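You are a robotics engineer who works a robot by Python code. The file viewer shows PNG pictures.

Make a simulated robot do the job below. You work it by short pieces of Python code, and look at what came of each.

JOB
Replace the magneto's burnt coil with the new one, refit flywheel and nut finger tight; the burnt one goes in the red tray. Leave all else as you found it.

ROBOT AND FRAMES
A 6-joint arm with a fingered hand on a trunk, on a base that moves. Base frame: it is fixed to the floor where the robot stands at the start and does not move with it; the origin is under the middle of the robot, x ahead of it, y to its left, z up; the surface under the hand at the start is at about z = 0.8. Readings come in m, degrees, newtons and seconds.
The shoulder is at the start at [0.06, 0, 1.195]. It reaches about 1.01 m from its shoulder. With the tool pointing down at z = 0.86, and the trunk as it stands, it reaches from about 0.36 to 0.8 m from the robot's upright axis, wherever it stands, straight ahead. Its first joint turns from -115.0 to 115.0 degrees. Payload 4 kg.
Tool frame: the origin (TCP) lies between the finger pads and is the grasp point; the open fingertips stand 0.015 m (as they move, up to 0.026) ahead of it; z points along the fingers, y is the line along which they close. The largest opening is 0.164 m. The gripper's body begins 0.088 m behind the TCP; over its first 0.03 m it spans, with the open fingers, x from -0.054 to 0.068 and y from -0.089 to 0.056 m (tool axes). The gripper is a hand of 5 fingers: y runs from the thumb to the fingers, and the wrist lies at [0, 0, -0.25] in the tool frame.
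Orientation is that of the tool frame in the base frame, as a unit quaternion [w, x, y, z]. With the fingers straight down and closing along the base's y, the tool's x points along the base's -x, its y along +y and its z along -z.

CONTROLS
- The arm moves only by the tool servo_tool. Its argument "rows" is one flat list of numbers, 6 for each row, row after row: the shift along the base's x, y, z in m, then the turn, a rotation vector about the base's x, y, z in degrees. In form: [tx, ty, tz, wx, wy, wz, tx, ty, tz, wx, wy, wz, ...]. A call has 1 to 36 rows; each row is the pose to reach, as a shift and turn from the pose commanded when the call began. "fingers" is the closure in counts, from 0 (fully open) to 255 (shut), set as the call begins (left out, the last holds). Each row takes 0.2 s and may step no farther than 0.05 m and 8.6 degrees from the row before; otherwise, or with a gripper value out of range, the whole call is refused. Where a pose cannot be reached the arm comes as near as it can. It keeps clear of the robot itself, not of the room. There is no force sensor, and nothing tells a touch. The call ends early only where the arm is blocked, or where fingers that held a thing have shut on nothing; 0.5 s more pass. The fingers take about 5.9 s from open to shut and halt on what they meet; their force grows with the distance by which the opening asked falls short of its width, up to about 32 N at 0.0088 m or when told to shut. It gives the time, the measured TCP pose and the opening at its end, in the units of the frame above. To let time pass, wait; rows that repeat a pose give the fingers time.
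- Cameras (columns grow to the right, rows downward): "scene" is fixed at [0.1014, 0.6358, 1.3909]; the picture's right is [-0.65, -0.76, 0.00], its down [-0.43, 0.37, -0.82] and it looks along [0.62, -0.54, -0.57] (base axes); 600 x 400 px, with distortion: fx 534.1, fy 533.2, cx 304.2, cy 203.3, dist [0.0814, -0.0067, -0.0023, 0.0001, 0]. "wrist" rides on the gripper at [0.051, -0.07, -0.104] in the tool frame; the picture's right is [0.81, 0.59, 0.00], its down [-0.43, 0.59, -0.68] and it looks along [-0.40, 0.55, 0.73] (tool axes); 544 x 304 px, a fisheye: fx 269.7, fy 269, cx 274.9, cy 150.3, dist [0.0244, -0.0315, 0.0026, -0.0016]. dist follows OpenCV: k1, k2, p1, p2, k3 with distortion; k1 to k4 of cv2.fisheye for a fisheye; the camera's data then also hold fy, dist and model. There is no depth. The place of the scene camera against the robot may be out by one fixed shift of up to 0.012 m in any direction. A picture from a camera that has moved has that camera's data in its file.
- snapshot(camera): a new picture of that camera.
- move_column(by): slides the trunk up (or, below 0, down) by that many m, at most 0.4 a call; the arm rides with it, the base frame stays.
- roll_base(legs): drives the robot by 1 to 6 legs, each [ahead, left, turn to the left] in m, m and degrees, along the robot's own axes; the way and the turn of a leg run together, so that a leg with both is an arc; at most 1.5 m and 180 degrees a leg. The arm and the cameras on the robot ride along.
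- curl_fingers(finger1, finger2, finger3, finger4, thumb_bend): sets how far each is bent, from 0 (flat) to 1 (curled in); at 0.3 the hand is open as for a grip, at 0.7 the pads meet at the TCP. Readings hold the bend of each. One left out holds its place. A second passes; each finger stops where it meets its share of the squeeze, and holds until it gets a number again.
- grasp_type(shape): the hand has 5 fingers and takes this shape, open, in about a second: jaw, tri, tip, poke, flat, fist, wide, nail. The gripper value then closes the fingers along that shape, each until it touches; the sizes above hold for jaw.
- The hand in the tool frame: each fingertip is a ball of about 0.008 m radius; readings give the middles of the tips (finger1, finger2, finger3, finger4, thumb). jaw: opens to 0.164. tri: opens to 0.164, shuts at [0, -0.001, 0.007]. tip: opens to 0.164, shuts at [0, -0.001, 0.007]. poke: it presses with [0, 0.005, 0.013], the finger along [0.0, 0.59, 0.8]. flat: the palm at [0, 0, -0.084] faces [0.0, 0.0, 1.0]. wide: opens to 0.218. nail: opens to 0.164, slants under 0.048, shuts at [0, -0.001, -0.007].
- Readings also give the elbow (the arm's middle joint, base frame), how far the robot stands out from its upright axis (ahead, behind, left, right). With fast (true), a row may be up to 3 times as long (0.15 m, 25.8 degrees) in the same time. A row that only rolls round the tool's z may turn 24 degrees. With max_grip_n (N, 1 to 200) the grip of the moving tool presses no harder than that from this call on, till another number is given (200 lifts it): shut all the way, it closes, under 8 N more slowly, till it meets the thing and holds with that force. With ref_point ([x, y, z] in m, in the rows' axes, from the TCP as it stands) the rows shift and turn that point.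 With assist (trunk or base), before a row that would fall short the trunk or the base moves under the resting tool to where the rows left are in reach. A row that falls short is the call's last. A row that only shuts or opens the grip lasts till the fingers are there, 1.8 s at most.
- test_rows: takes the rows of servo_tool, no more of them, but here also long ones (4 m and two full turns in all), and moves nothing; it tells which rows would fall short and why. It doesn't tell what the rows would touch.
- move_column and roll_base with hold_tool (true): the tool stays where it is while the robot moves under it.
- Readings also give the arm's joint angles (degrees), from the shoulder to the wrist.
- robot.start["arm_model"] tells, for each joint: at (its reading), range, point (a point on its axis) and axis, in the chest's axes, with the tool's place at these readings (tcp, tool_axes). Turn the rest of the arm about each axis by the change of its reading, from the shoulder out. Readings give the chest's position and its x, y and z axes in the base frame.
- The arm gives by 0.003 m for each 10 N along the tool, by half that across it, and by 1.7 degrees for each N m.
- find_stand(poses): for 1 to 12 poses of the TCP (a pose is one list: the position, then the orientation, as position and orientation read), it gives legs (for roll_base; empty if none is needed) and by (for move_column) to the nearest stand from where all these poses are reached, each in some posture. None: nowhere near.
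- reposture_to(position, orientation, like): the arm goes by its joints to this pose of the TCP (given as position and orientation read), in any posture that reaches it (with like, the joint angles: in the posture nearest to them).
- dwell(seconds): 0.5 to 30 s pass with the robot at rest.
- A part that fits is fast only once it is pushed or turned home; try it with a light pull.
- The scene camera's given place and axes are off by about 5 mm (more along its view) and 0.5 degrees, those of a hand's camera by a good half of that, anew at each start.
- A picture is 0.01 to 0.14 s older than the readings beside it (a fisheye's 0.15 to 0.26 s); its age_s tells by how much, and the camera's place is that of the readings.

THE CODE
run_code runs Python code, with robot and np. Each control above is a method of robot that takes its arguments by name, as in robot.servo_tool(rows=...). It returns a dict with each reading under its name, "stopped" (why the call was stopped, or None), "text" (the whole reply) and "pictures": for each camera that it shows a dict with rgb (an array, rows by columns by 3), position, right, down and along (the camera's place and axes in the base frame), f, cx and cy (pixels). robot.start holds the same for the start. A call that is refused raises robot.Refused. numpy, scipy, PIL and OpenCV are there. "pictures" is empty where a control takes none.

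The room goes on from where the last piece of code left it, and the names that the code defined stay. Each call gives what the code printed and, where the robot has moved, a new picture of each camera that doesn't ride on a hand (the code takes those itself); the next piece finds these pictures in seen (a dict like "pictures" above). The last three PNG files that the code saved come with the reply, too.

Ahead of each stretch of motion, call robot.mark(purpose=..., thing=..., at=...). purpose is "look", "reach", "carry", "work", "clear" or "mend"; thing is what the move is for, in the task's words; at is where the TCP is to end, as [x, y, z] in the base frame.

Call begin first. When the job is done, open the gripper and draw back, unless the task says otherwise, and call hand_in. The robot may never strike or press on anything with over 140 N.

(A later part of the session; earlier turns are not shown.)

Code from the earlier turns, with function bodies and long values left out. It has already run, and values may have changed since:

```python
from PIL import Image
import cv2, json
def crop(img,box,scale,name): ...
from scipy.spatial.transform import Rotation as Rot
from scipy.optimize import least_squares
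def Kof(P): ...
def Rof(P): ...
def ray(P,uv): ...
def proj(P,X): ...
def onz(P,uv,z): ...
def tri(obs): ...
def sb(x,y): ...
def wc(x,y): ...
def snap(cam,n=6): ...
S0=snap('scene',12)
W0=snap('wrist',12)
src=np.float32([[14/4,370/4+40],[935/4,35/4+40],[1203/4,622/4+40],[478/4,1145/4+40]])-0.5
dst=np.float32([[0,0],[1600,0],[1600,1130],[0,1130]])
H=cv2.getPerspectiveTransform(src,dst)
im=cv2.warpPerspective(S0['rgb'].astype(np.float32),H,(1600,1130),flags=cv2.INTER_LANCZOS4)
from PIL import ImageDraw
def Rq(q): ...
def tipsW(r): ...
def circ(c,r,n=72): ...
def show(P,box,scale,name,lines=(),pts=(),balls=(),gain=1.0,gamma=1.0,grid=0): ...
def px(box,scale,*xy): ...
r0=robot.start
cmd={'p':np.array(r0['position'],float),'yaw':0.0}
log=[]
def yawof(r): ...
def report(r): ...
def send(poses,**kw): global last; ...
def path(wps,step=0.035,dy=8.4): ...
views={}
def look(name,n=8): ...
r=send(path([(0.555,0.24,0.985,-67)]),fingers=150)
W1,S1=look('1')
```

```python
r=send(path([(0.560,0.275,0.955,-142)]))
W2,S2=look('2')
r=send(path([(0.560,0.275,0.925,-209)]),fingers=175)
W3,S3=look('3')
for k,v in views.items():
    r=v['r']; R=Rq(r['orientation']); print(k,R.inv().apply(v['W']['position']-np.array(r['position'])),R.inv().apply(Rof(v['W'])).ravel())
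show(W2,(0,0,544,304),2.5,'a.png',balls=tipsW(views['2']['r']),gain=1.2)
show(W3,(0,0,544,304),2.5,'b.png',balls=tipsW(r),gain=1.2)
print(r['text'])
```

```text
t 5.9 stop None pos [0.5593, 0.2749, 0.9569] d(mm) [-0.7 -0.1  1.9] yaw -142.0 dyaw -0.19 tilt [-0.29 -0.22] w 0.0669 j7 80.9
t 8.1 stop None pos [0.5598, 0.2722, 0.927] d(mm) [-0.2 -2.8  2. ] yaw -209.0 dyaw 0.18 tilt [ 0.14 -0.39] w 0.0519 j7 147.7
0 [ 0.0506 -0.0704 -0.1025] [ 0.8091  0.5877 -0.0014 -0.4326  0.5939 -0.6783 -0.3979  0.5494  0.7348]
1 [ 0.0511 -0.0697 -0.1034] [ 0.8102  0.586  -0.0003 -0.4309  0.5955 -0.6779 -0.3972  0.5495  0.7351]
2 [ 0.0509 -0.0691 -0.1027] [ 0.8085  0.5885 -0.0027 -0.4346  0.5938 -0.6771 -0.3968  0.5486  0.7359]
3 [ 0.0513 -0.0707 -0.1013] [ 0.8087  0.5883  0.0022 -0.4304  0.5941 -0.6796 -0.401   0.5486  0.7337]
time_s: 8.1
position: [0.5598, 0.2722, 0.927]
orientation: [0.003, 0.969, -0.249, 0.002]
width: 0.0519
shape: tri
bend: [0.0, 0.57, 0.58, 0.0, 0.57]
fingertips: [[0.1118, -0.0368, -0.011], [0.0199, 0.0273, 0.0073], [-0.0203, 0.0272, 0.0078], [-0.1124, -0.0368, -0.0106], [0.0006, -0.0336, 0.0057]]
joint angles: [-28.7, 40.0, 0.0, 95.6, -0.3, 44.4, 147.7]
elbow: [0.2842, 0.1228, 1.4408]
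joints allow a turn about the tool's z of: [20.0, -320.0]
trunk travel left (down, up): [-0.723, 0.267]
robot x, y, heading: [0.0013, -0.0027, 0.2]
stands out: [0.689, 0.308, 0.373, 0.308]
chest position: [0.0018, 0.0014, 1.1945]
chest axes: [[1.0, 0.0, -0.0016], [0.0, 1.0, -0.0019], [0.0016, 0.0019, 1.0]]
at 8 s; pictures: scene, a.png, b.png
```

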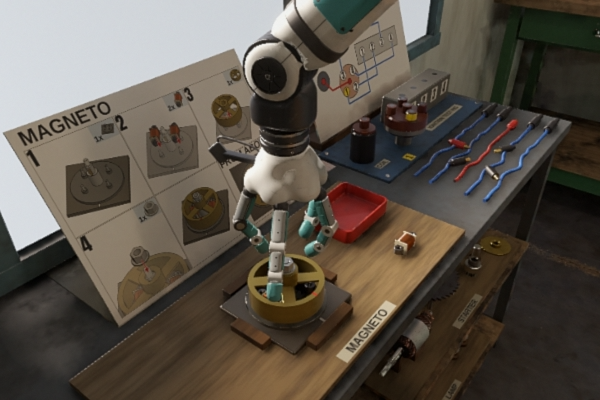

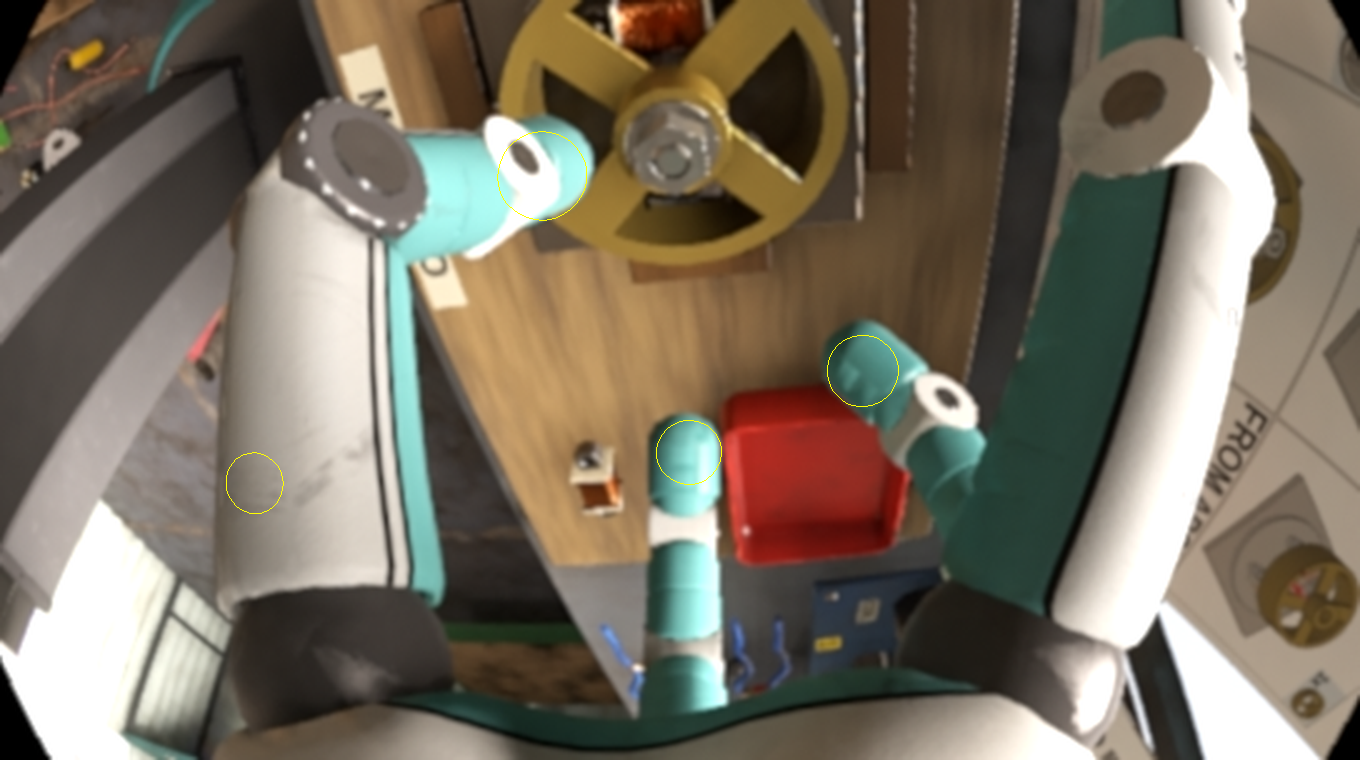

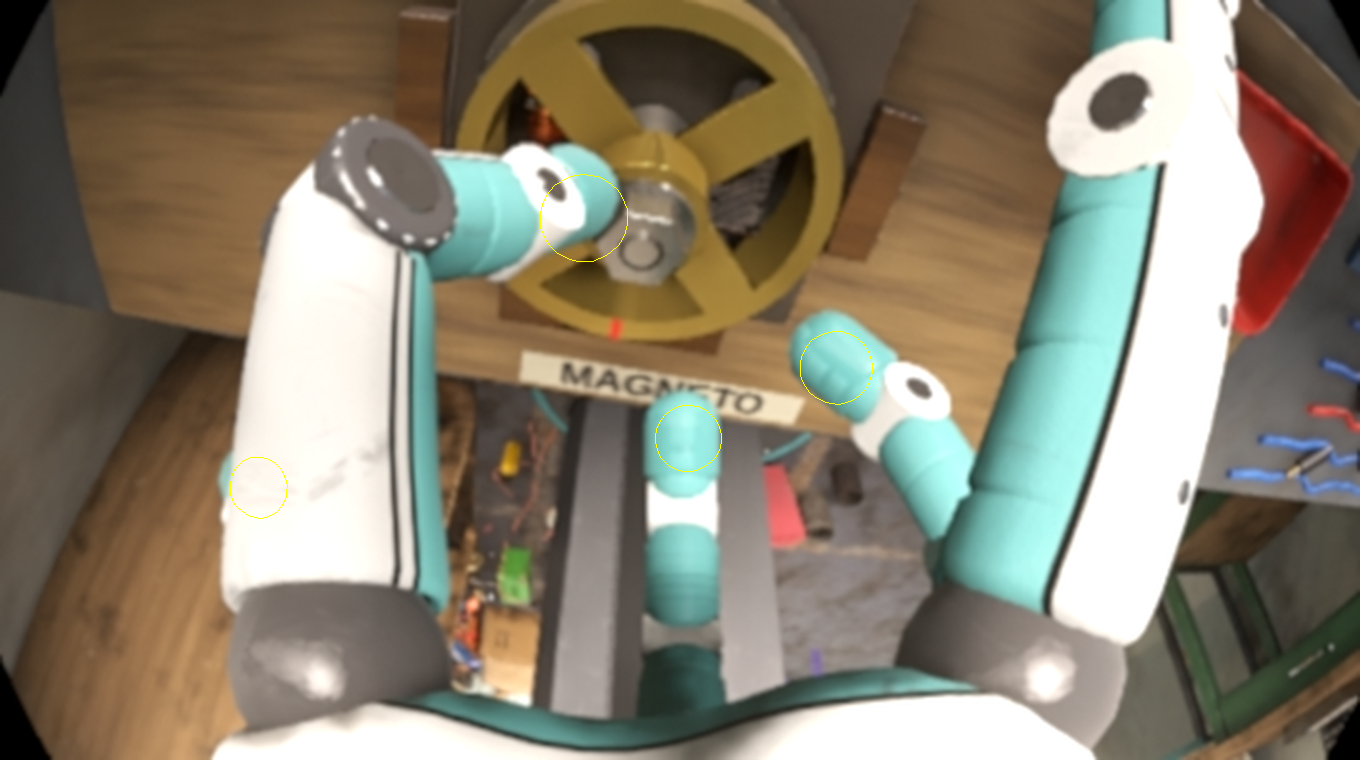

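```python
show(W1,(210,0,420,120),6,'a.png',gain=1.2)
show(W2,(120,0,380,140),5,'b.png',gain=1.4)
show(W3,(150,0,380,180),6,'c.png',gain=1.4)
s=robot.snapshot(camera='wrist'); print({k:v for k,v in s.items() if k!='pictures'})
for i in range(3): print(robot.snapshot(camera='wrist')['pictures']['wrist']['position'])
```

```text
{'stopped': None, 'text': 'taken', 'taken': ''}
[0.6386 0.3101 1.0282]
[0.6386 0.3101 1.0282]
[0.6386 0.3101 1.0282]
at 8 s; pictures: a.png, b.png, c.png
```

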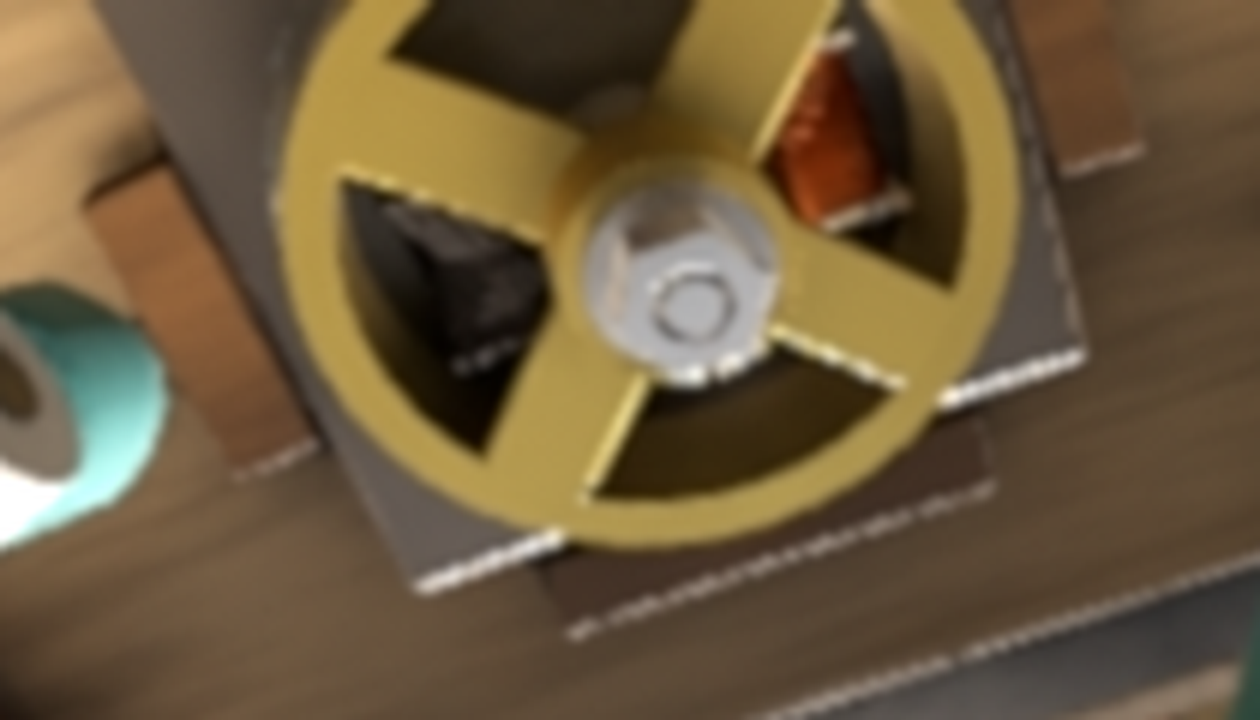

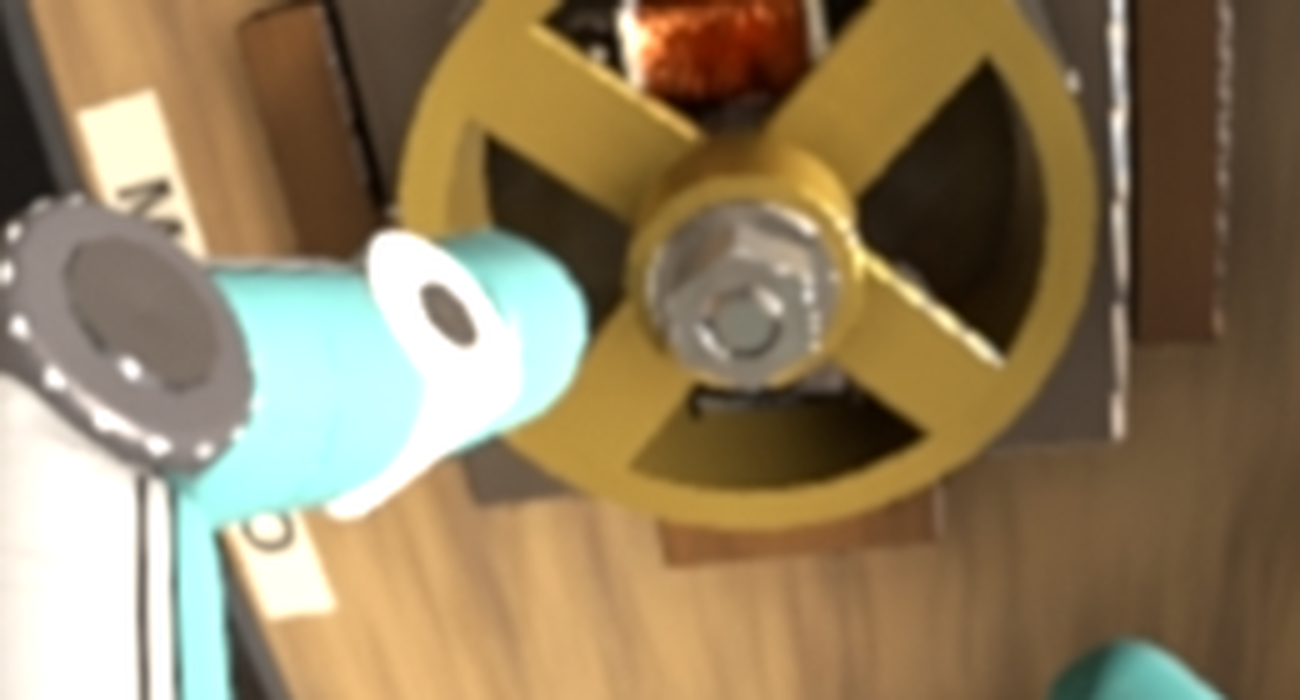

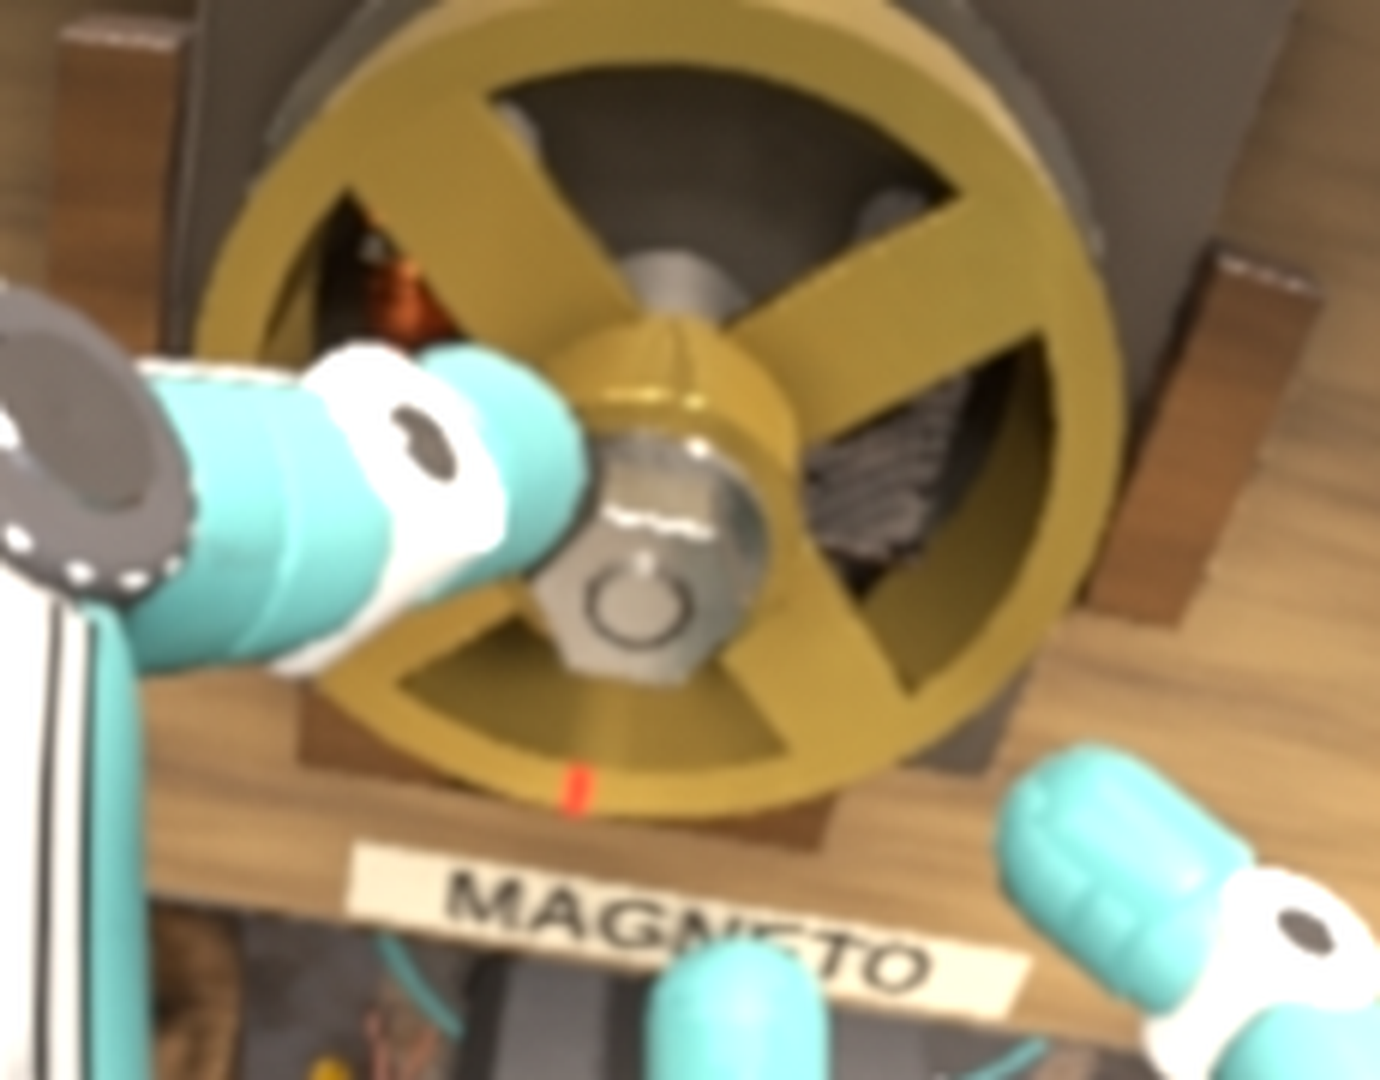

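```python
OBS=[]
def add(view,box,scale,d,sig=0.6):
    for k,v in d.items(): OBS.append((view,k,px(box,scale,*v),sig))
add('1',(210,0),6,{'w225-':(386,56),'w225+':(338,175),'w315-':(486,462),'w315+':(586,500),'w45-':(903,386),'w45+':(953,294),'shaft':(694,306),'pBR':(420,592),'pBL':(1086,355),'rFO':(83,207),'rFI':(168,165),'rBO':(240,480),'rBI':(316,445),'bOR':(570,640),'bOL':(998,488),'lBI':(1065,176),'lBO':(1143,150)})
add('2',(120,0),5,{'w135-':(537,22),'w135+':(473,120),'w225+':(630,468),'w315-':(930,435),'w315+':(1005,364),'w45-':(990,57),'shaft':(742,322),'pBR':(1124,440),'pFR':(474,503),'rFO':(667,567),'rBO':(942,540),'bOR':(1220,340),'LLO':(77,110),'LLI':(155,90),'LRO':(267,620),'LRI':(337,610)})
add('3',(150,0),6,{'w45-':(485,95),'w45+':(350,185),'w315+':(962,194),'w315-':(1041,328),'w225+':(912,699),'w225-':(790,754),'w135+':(395,686),'shaft':(639,605),'red':(577,790),'LLI':(355,843),'LLO':(345,915),'LRI':(1032,957),'LRO':(1005,1020),'pFR':(985,775),'rFO':(1178,627),'rFI':(1088,610),'rBO':(1322,290),'rBI':(1220,255),'fOL':(298,765),'fOR':(820,852),'lBO':(60,30),'lBI':(185,42)})
add('S',(215,240),9,{'w45-':(349,334),'w45+':(353,416),'w135+':(729,549),'w225-':(937,361),'w225+':(921,287),'shaft':(635,192),'red':(899,485),'pBL':(46,600),'pFR':(1230,497),'lBO':(137,765),'lBI':(213,705),'fOL':(910,950),'fOR':(1243,605),'rFO':(1097,315),'rFI':(1040,362),'bOL':(68,447)},0.4)
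add('S',(200,170),5,{'LRI':(932,652),'LRO':(982,678),'LLI':(680,930),'LLO':(735,966)},0.4)
add('0',(200,100),5,{'pFR':(783,103),'pBR':(440,357),'red':(897,368)})
add('0',(0,0),2.5,{'LRI':(927,222),'LRO':(953,201)})
# new coil cheeks' top corners
add('0',(240,10),12,{'cRF':(470,312),'cRB':(295,487),'cLF':(703,510),'cLB':(523,688)})
add('S',(380,220),20,{'cRF':(725,318),'cRB':(465,222),'cLF':(548,490),'cLB':(303,398)},0.5)
def adj(P,d):
    Q=dict(P); R=Rof(P); U,_,Vt=np.linalg.svd(R); R=U@Vt
    Q['position']=np.array(P['position'])+R.T@d[:3]
    R2=Rot.from_rotvec(d[3:]).as_matrix().T@R
    Q['right'],Q['down'],Q['along']=R2; return Q
def runBA():
    global dS,dW,G,PT,dV
    vs=sorted({o[0] for o in OBS}-{'S'})
    fr=sorted({o[1] for o in OBS if o[1][0]!='w' and o[1] not in('shaft','red')})
    cam0=lambda v: S0 if v=='S' else views[v]['W']
    X0=[tri([(cam0(o[0]),o[2]) for o in OBS if o[1]==k])[0] for k in fr]
    g0=[0.559,0.274,np.radians(10),0.859,0.048,0.19,0.888,0.052]
    x0=np.r_[np.zeros(12),g0,np.zeros(6*len(vs)),np.ravel(X0)]
    def unpack(x):
        g=x[12:20]; dv=dict(zip(vs,x[20:20+6*len(vs)].reshape(-1,6))); pt=dict(zip(fr,x[20+6*len(vs):].reshape(-1,3)))
        for a in (45,135,225,315):
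            for s,sg in (('+',1),('-',-1)):
                t=g[2]+np.radians(a)+sg*g[5]; pt[f'w{a}{s}']=np.array([g[0]+g[4]*np.cos(t),g[1]+g[4]*np.sin(t),g[3]])
        pt['shaft']=np.array([g[0],g[1],g[6]]); pt['red']=np.array([g[0]-g[7]*np.cos(g[2]),g[1]-g[7]*np.sin(g[2]),g[3]])
        return x[:6],x[6:12],g,dv,pt
    def res(x):
        ds,dw,g,dv,pt=unpack(x); out=[]
        for v in ['S']+vs:
            C=adj(S0,ds) if v=='S' else adj(views[v]['W'],dw+dv[v])
            oo=[o for o in OBS if o[0]==v]
            out+=list(((proj(C,[pt[o[1]] for o in oo])-np.array([o[2] for o in oo]))/np.array([o[3] for o in oo])[:,None]).ravel())
        out+=list(ds/np.r_[[0.008]*3,[0.009]*3])+list(dw/np.r_[[0.003]*3,[0.005]*3])
        for v in vs: out+=list(dv[v]/np.r_[[0.0004]*3,[0.002]*3])
        return np.array(out)
    sol=least_squares(res,x0,x_scale=0.001,loss='soft_l1',f_scale=1.5)
    dS,dW,G,dV,PT=unpack(sol.x)
    sd=np.sqrt(np.diag(np.linalg.inv(sol.jac.T@sol.jac)))
    print('rms',np.sqrt(np.mean(sol.fun[:2*len(OBS)]**2)),'\ndS',dS,'\ndW',dW,sd[6:12],'\nG',G,np.degrees(G[2]),sd[12:20])
    for v in vs: print(v,dV[v])
runBA()
for k in PT:
    if k[0]!='w': print(k,PT[k])
def CW(v): return adj(views[v]['W'],dW+dV.get(v,0))
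def CS(v): return adj(views[v]['S'],dS)
for uv in [(565,670),(680,688),(745,612),(718,533),(605,512),(530,585)]:
    d=onz(CW('3'),px((150,0),6,*uv),G[6])[:2]-G[:2]; print(np.linalg.norm(d),np.degrees(np.arctan2(d[1],d[0])))
```

```text
rms 0.7461566361955891 
dS [-0.0024  0.0054  0.0001 -0.0008 -0.0001  0.0012] 
dW [ 0.0008  0.0005 -0.0003 -0.0017  0.006   0.0016] [0.0008 0.0021 0.0022 0.0028 0.0032 0.0038] 
G [0.5557 0.2819 0.1982 0.8576 0.0475 0.1963 0.8903 0.0518] 11.358741387281656 [0.0005 0.0007 0.0051 0.0033 0.0003 0.0027 0.0032 0.0006]
0 [-0.     -0.0001 -0.      0.0004 -0.0001 -0.0007]
1 [ 0.0005 -0.0001  0.0002  0.0011  0.0007  0.0017]
2 [-0.0005  0.0004  0.0002 -0.0016  0.012  -0.0371]
3 [ 0.     -0.0001 -0.0004 -0.0003 -0.0071  0.0045]
LLI [0.4365 0.294  0.8075]
LLO [0.4182 0.2912 0.8077]
LRI [0.4619 0.1653 0.8084]
LRO [0.4445 0.1616 0.8087]
bOL [0.6329 0.3442 0.8194]
bOR [0.65   0.2562 0.8208]
cLB [0.5339 0.0667 0.8313]
cLF [0.5108 0.0614 0.832 ]
cRB [0.5395 0.0382 0.8316]
cRF [0.5164 0.0332 0.8326]
fOL [0.4601 0.3087 0.8188]
fOR [0.478  0.22   0.8182]
lBI [0.5706 0.3583 0.8173]
lBO [0.5673 0.375  0.818 ]
pBL [0.6091 0.3645 0.8149]
pBR [0.6371 0.228  0.8139]
pFR [0.5006 0.1996 0.8124]
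rBI [0.5995 0.2174 0.8171]
rBO [0.6023 0.2018 0.8184]
rFI [0.5407 0.2058 0.8192]
rFO [0.5437 0.1896 0.8183]
shaft [0.5557 0.2819 0.8903]
red [0.5049 0.2717 0.8576]
0.011657443003916291 160.05958396405074
0.011366468176374246 -136.15540723160933
0.010610913317873871 -72.39087544583953
0.011202669860565647 -20.093450610127384
0.01088636902036088 40.99804896143454
0.011242720794592136 103.44920568901391
at 8 s; pictures: none, as the robot has not moved
```

```python
Wn=snap('wrist',8)
print(Wn['age_s'],W3['age_s'],W1['sd'],W2['sd'],W3['sd'],Wn['sd'],np.abs(Wn['rgb']-W3['rgb']).mean(),Wn['position'],W3['position'])
show(Wn,(150,0,380,180),6,'c.png',gain=1.4)
for v in '123':
    oo=[o for o in OBS if o[0]==v]
    print(v,[(o[1],tuple(np.round(proj(adj(views[v]['W'],dW),PT[o[1]])-o[2],1))) for o in oo])
```

```text
0.227 0.227 3.8920312040991965 4.275161513777316 5.198090909468509 5.238543261585149 1.991815872113648 [0.6386 0.3101 1.0282] [0.6386 0.3101 1.0282]
1 [('w225-', (np.float64(1.5), np.float64(-0.1))), ('w225+', (np.float64(1.8), np.float64(-0.9))), ('w315-', (np.float64(0.5), np.float64(-0.3))), ('w315+', (np.float64(1.4), np.float64(-0.4))), ('w45-', (np.float64(-0.1), np.float64(0.7))), ('w45+', (np.float64(1.0), np.float64(0.0))), ('shaft', (np.float64(1.9), np.float64(0.1))), ('pBR', (np.float64(0.2), np.float64(-0.7))), ('pBL', (np.float64(0.8), np.float64(0.1))), ('rFO', (np.float64(0.7), np.float64(-0.6))), ('rFI', (np.float64(0.6), np.float64(0.1))), ('rBO', (np.float64(0.9), np.float64(-1.0))), ('rBI', (np.float64(1.2), np.float64(-0.7))), ('bOR', (np.float64(0.9), np.float64(-1.0))), ('bOL', (np.float64(0.7), np.float64(-0.2))), ('lBI', (np.float64(-0.7), np.float64(-0.2))), ('lBO', (np.float64(0.5), np.float64(0.1)))]
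2 [('w135-', (np.float64(-4.3), np.float64(3.8))), ('w135+', (np.float64(-3.8), np.float64(3.8))), ('w225+', (np.float64(0.1), np.float64(2.1))), ('w315-', (np.float64(0.4), np.float64(-0.0))), ('w315+', (np.float64(-0.5), np.float64(-1.2))), ('w45-', (np.float64(-3.7), np.float64(-1.3))), ('shaft', (np.float64(-1.7), np.float64(1.8))), ('pBR', (np.float64(0.4), np.float64(-2.1))), ('pFR', (np.float64(2.4), np.float64(3.2))), ('rFO', (np.float64(2.6), np.float64(1.5))), ('rBO', (np.float64(2.1), np.float64(-0.7))), ('bOR', (np.float64(-0.2), np.float64(-2.2))), ('LLO', (np.float64(-1.9), np.float64(6.6))), ('LLI', (np.float64(-2.1), np.float64(5.9))), ('LRO', (np.float64(3.2), np.float64(4.3))), ('LRI', (np.float64(2.1), np.float64(3.9)))]
3 [('w45-', (np.float64(-1.2), np.float64(-1.1))), ('w45+', (np.float64(-1.6), np.float64(-0.7))), ('w315+', (np.float64(-0.1), np.float64(0.2))), ('w315-', (np.float64(-0.7), np.float64(0.3))), ('w225+', (np.float64(-1.7), np.float64(-0.9))), ('w225-', (np.float64(-1.9), np.float64(-0.3))), ('w135+', (np.float64(-1.6), np.float64(-1.0))), ('shaft', (np.float64(-1.5), np.float64(-0.9))), ('red', (np.float64(-1.6), np.float64(-0.6))), ('LLI', (np.float64(-2.0), np.float64(-0.2))), ('LLO', (np.float64(-2.2), np.float64(-0.3))), ('LRI', (np.float64(-1.9), np.float64(1.2))), ('LRO', (np.float64(-2.4), np.float64(0.9))), ('pFR', (np.float64(-2.1), np.float64(0.4))), ('rFO', (np.float64(-1.9), np.float64(0.5))), ('rFI', (np.float64(-2.6), np.float64(-0.2))), ('rBO', (np.float64(-1.0), np.float64(0.8))), ('rBI', (np.float64(-0.8), np.float64(0.2))), ('fOL', (np.float64(-2.0), np.float64(-0.6))), ('fOR', (np.float64(-1.9), np.float64(-0.1))), ('lBO', (np.float64(-1.4), np.float64(-1.0))), ('lBI', (np.float64(-2.1), np.float64(-1.2)))]
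at 8 s; pictures: c.png
```

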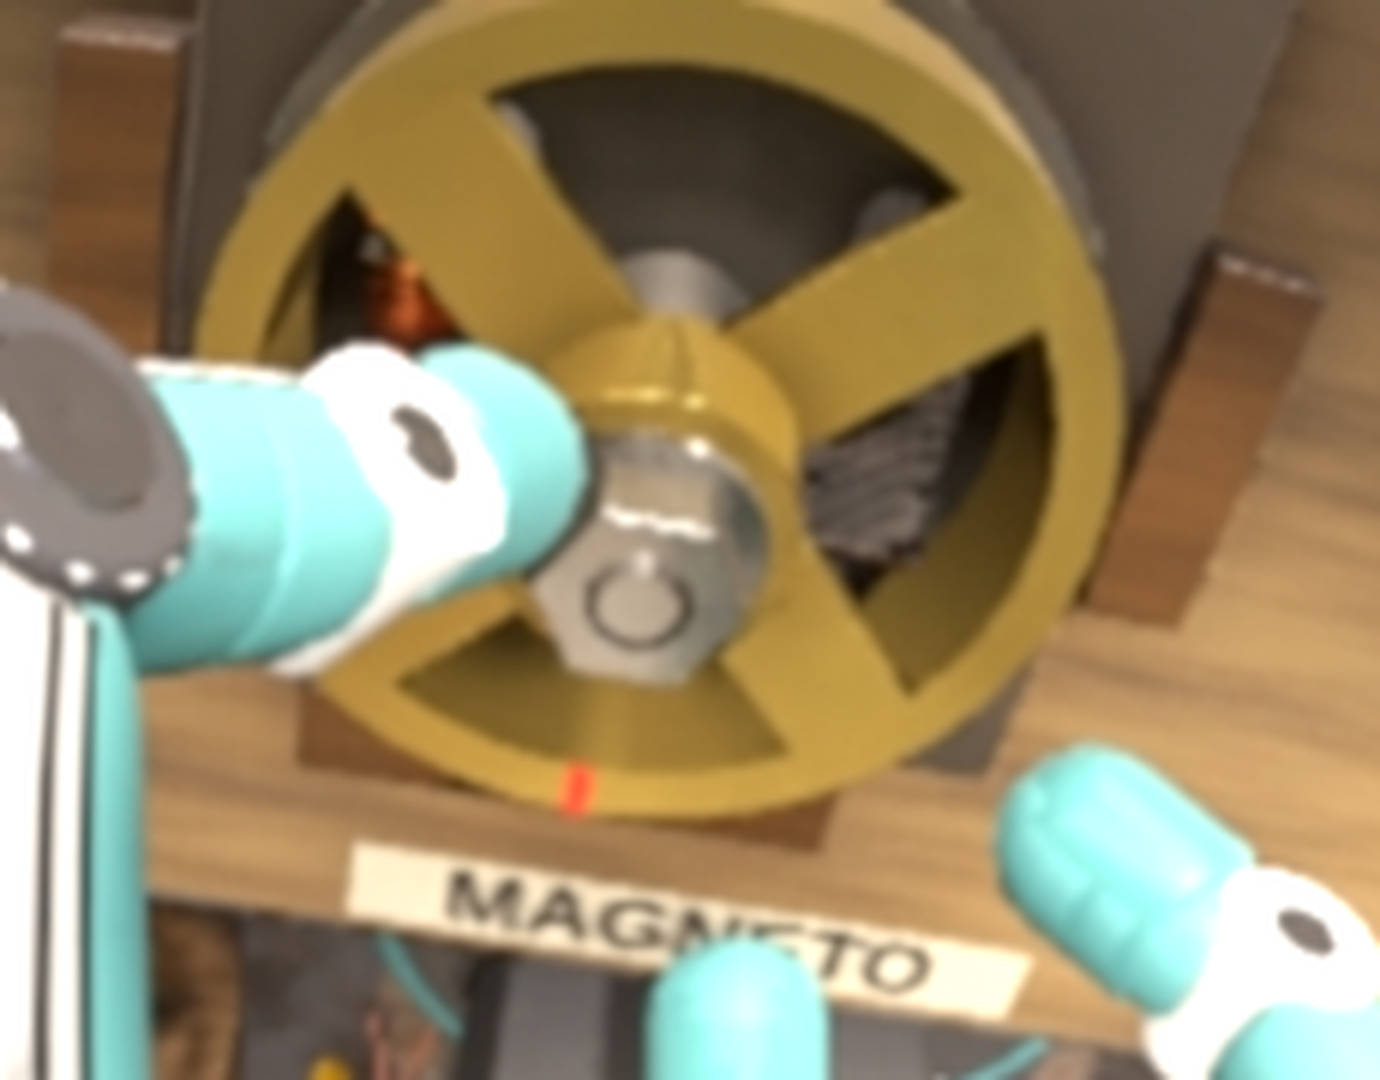

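```python
last=robot.dwell(seconds=0.5); report(last); print(last['fingertips'])
W4,S4=look('4')
print(np.abs(W4['rgb']-W3['rgb']).mean(),W4['position'],W3['position'],W4['along'],W3['along'])
show(W4,(150,0,380,180),6,'c.png',gain=1.4,balls=tipsW(last))
show(CS('4'),(215,190,360,330),8,'a.png',gain=1.4,balls=tipsW(last))
def gray(P): return np.clip(cv2.cvtColor(P['rgb'].astype(np.float32),cv2.COLOR_RGB2GRAY)*1.3,0,255).astype(np.uint8)
p0=np.float32([o[2] for o in OBS if o[0]=='3'])
p1,st,_=cv2.calcOpticalFlowPyrLK(gray(W3),gray(W4),p0.reshape(-1,1,2),None,winSize=(13,13),maxLevel=1)
print(np.round(p1.reshape(-1,2)-p0,1).tolist())
```

```text
t 8.6 stop None pos [0.5601, 0.2725, 0.9275] d(mm) [ 0.1 -2.5  2.5] yaw -209.0 dyaw 0.4 tilt [ 0.03 -0.36] w 0.0519 j7 147.6
[[0.1118, -0.0368, -0.011], [0.0199, 0.0273, 0.0073], [-0.0203, 0.0272, 0.0078], [-0.1124, -0.0368, -0.0106], [0.0006, -0.0336, 0.0057]]
2.4644156850651444 [0.6387 0.3105 1.0286] [0.6386 0.3101 1.0282] [-0.6133 -0.2935 -0.7333] [-0.614  -0.2923 -0.7332]
[[0.20000000298023224, 0.30000001192092896], [0.6000000238418579, -0.0], [0.20000000298023224, 0.4000000059604645], [-0.10000000149011612, 0.20000000298023224], [-0.20000000298023224, -0.20000000298023224], [-0.20000000298023224, -0.20000000298023224], [-0.0, -0.30000001192092896], [0.10000000149011612, -0.6000000238418579], [0.0, -0.4000000059604645], [-0.30000001192092896, -0.30000001192092896], [-0.20000000298023224, -0.4000000059604645], [-0.6000000238418579, -0.20000000298023224], [-0.6000000238418579, -0.20000000298023224], [-0.10000000149011612, 0.20000000298023224], [-0.30000001192092896, 0.20000000298023224], [-0.4000000059604645, 0.10000000149011612], [0.10000000149011612, 0.6000000238418579], [-0.4000000059604645, 0.5], [-0.20000000298023224, -0.4000000059604645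], [-0.20000000298023224, -0.10000000149011612], [0.800000011920929, -0.20000000298023224], [0.4000000059604645, -0.20000000298023224]]
at 9 s; pictures: scene, c.png, a.png
```

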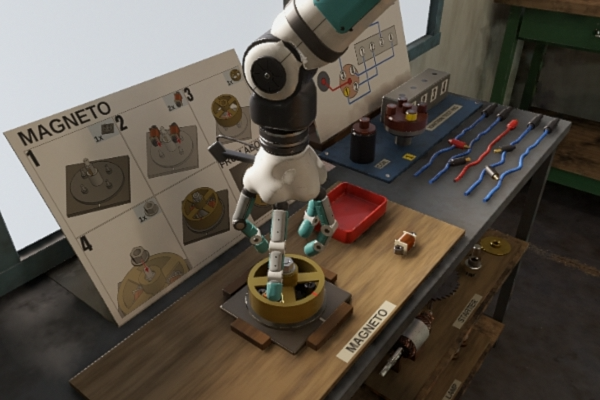

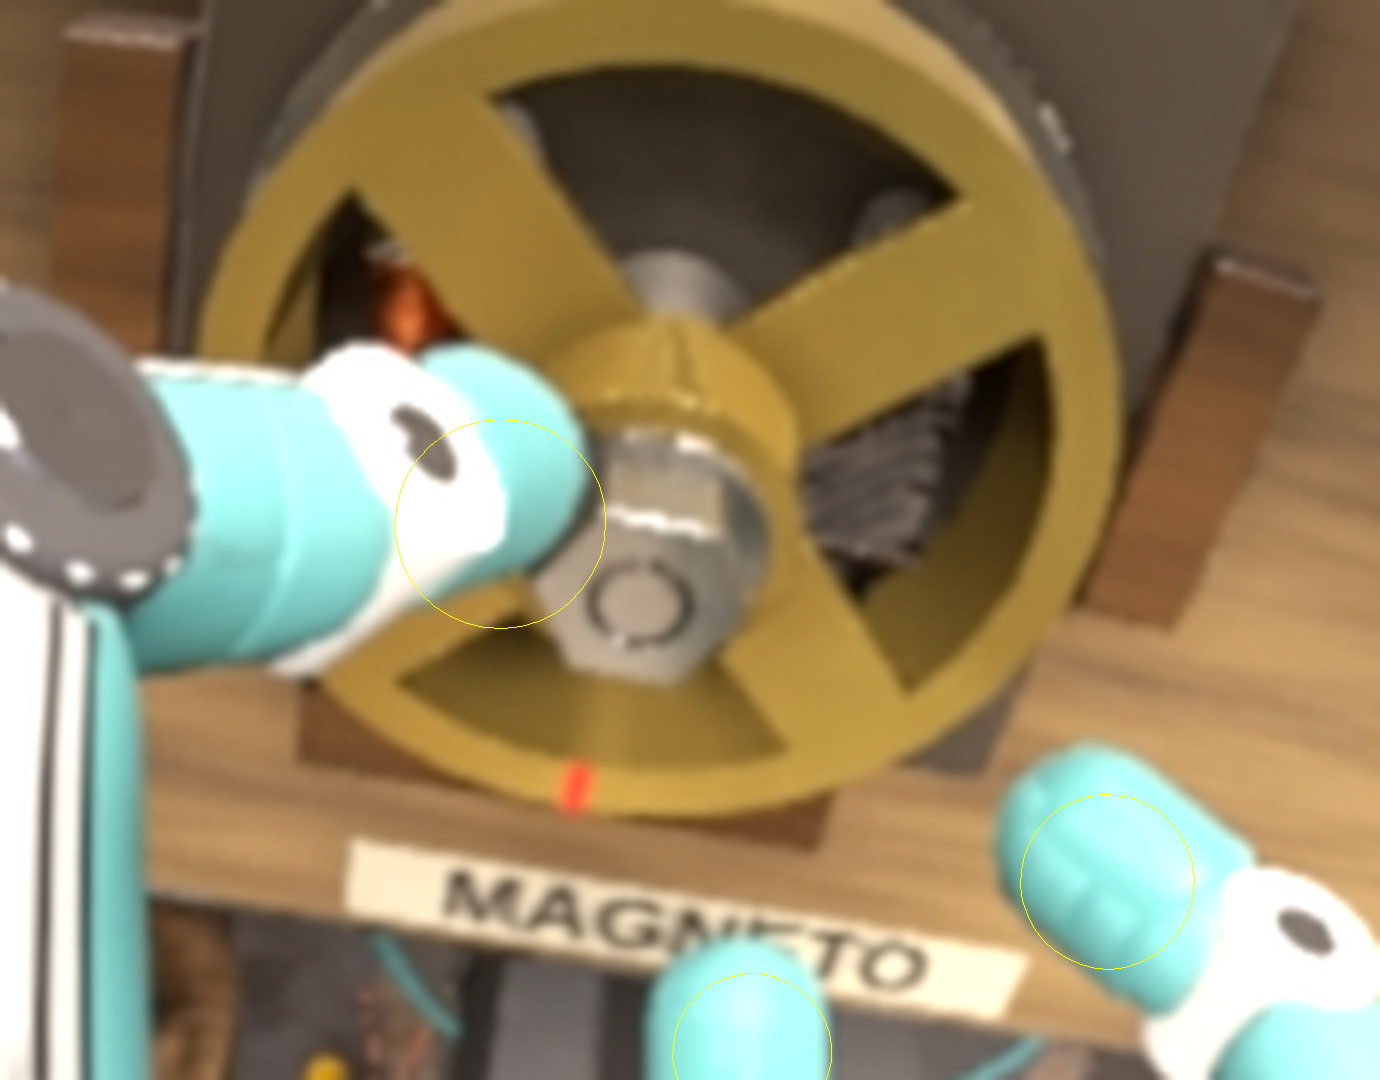

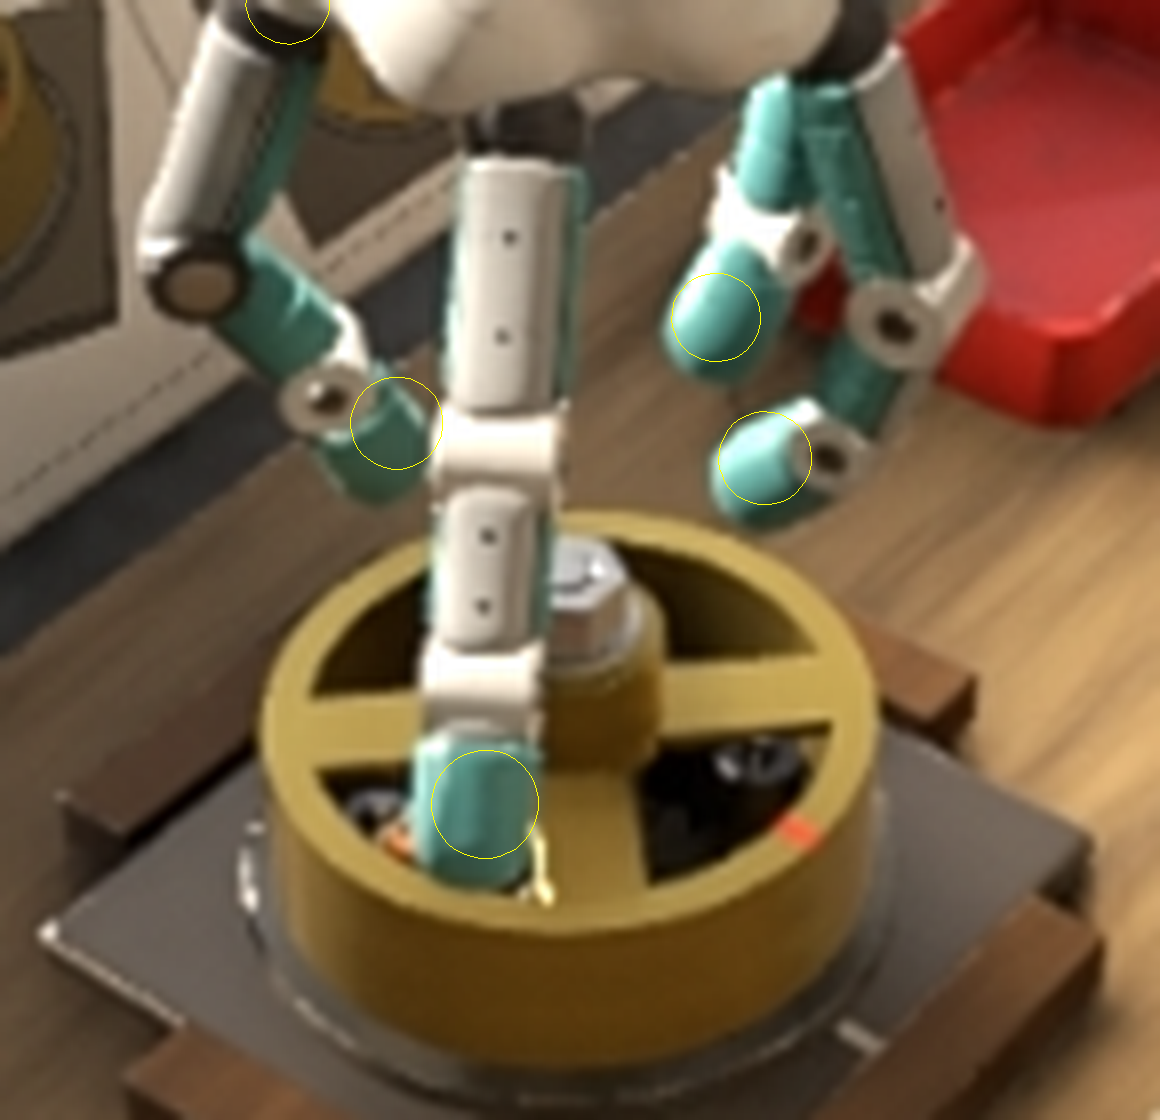

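```python
for o,q in zip([o for o in OBS if o[0]=='3'],p1.reshape(-1,2)): OBS.append(('4',o[1],np.array(q,float),o[3]))
OBS=[o for o in OBS if o[0]!='3']
TIP=[] # (cam,view,finger idx,uv,sigma)
for i,uv in zip([2,3,1,4,0],[(135,472),(365,251),(598,700),(915,300),(1115,568)]): TIP.append(('S','0',i,px((355,90),8,*uv),1.0))
print(proj(S0,tipsW(r0)),[t[3] for t in TIP])
print((proj(CS('4'),tipsW(last))+0.5-(215,190))*8)
for i,uv in zip([4,1,2,3],[(378,455),(712,337),(760,480),(478,832)]): TIP.append(('S','4',i,px((215,190),8,*uv),1.0))
for i,uv in zip([4,1,2],[(475,458),(1088,835),(737,1025)]): TIP.append(('W','4',i,px((150,0),6,*uv),3.0))
for i,uv in zip([4,1,2],[(548,163),(857,357),(680,446)]): TIP.append(('W','1',i,px((0,0),2.5,*uv),3.0))
TIP.append(('W','0',2,px((200,100),5,366,602),3.0))
LOOSE={'2'}
def runBA(verbose=True):
    global dS,dW,G,PT,dV,EZ
    vs=sorted({o[0] for o in OBS}-{'S'})
    fr=sorted({o[1] for o in OBS if o[1][0]!='w' and o[1] not in('shaft','red')})
    cam0=lambda v: S0 if v=='S' else views[v]['W']
    X0=[tri([(cam0(o[0]),o[2]) for o in OBS if o[1]==k])[0] for k in fr]
    g0=[0.556,0.281,np.radians(11),0.859,0.048,0.19,0.89,0.052]
    x0=np.r_[np.zeros(12),g0,np.zeros(6*len(vs)),np.ravel(X0),0]
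    def unpack(x):
        g=x[12:20]; dv=dict(zip(vs,x[20:20+6*len(vs)].reshape(-1,6))); pt=dict(zip(fr,x[20+6*len(vs):-1].reshape(-1,3)))
        for a in (45,135,225,315):
            for s,sg in (('+',1),('-',-1)):
                t=g[2]+np.radians(a)+sg*g[5]; pt[f'w{a}{s}']=np.array([g[0]+g[4]*np.cos(t),g[1]+g[4]*np.sin(t),g[3]])
        pt['shaft']=np.array([g[0],g[1],g[6]]); pt['red']=np.array([g[0]-g[7]*np.cos(g[2]),g[1]-g[7]*np.sin(g[2]),g[3]])
        return x[:6],x[6:12],g,dv,pt,x[-1]
    def res(x):
        ds,dw,g,dv,pt,ez=unpack(x); out=[]
        for v in ['S']+vs:
            C=adj(S0,ds) if v=='S' else adj(views[v]['W'],dw+dv[v])
            oo=[o for o in OBS if o[0]==v]
            out+=list(((proj(C,[pt[o[1]] for o in oo])-np.array([o[2] for o in oo]))/np.array([o[3] for o in oo])[:,None]).ravel())
        for c,v,i,uv,sg in TIP:
            X=tipsW(views[v]['r'])[i]-[0,0,ez]
            if c=='S': out+=list((proj(adj(S0,ds),X+Rof(views[v]['W']).T@dv[v][:3])-uv)/sg)
            else: out+=list((proj(adj(views[v]['W'],dw),X)-uv)/sg)
        out+=list(ds/np.r_[[0.007]*3,[0.007]*3])+list(dw/np.r_[[0.0025]*3,[0.004]*3])+[ez/0.001]
        for v in vs: out+=list(dv[v]/np.r_[[0.0006]*3,[0.002]*3]/(20 if v in LOOSE else 1))
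        return np.array(out)
    sol=least_squares(res,x0,x_scale=0.001,loss='soft_l1',f_scale=2)
    dS,dW,G,dV,PT,EZ=unpack(sol.x)
    sd=np.sqrt(np.diag(np.linalg.inv(sol.jac.T@sol.jac)))
    print('rms',np.sqrt(np.mean(sol.fun[:2*len(OBS)]**2)),'\ndS',dS,'\ndW',dW,sd[6:12],'\nG',G,np.degrees(G[2]),sd[12:20],'ez',EZ)
    for v in vs: print(v,dV[v])
    print(np.round(sol.fun[2*len(OBS):2*len(OBS)+2*len(TIP)],1))
runBA()
for k in PT:
    if k[0] in 'Lcp': print(k,PT[k])
c=G[:2]
def hexa(c,z,a0,r=0.011): a=np.radians(a0+60*np.arange(7)); return np.c_[c[0]+r*np.cos(a),c[1]+r*np.sin(a),np.full(7,z)]
L=[circ([*c,G[3]],0.0555),circ([*c,G[3]-0.035],0.0555),circ([*c,G[3]],0.017),circ([*c,G[3]+0.019],0.017),circ([*c,G[3]+0.021],0.0135),hexa(c,G[6],42)]
show(CS('0'),(240,245,335,340),13,'a.png',gain=1.4,lines=L)
show(CW('4'),(170,0,350,150),7,'b.png',gain=1.4,lines=L)
```

```text
[[489.8107 164.3956]
 [426.8883 180.7311]
 [370.2132 152.0468]
 [398.889  125.0818]
 [465.3839 131.0277]] [array([371.375, 148.5  ]), array([400.125, 120.875]), array([429.25, 177.  ]), array([468.875, 127.   ]), array([493.875, 160.5  ])]
[[287.8087   2.5705]
 [716.1887 317.4471]
 [765.1817 458.2264]
 [485.1671 804.0886]
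 [396.9235 423.1034]]
rms 0.5443864279774963 
dS [-0.0001  0.001   0.0101 -0.0036 -0.0016  0.0025] 
dW [ 0.0021  0.0032 -0.0009  0.0003 -0.0001  0.0003] [0.0006 0.0009 0.0011 0.0025 0.0025 0.0027] 
G [0.5554 0.2804 0.2034 0.8618 0.047  0.1945 0.8942 0.0508] 11.656719272488447 [0.0005 0.0006 0.0038 0.0013 0.0002 0.0025 0.0013 0.0005] ez 0.00030046645837440066
0 [-0.0001  0.0002 -0.0002 -0.0002  0.0004 -0.0006]
1 [ 0.0002 -0.0004  0.0004  0.0009  0.0002  0.    ]
2 [-0.0071  0.0032  0.0007  0.0057  0.0404 -0.0356]
4 [ 0.0001  0.0003 -0.0001 -0.0007  0.0001  0.0009]
[ 0.5  0.1  0.7  0.4  0.3  0.4 -0.6  0.1 -0.5  0.2  1.1 -1.7 -0.1 -0.5
  0.  -0.4 -0.4  0.1  0.1  1.6 -0.3  0.6 -0.3 -0.3 -1.7 -0.3 -0.3 -0.3
 -0.6 -0.9  0.1 -0.2]
LLI [0.438  0.2921 0.8125]
LLO [0.4201 0.2891 0.8126]
LRI [0.4637 0.1648 0.8121]
LRO [0.4464 0.1612 0.8124]
cLB [0.5349 0.0672 0.8342]
cLF [0.5119 0.062  0.8349]
cRB [0.5405 0.0389 0.8342]
cRF [0.5175 0.034  0.8353]
pBL [0.6082 0.3616 0.8196]
pBR [0.6379 0.2269 0.8164]
pFR [0.5015 0.1988 0.8165]
at 9 s; pictures: a.png, b.png
```

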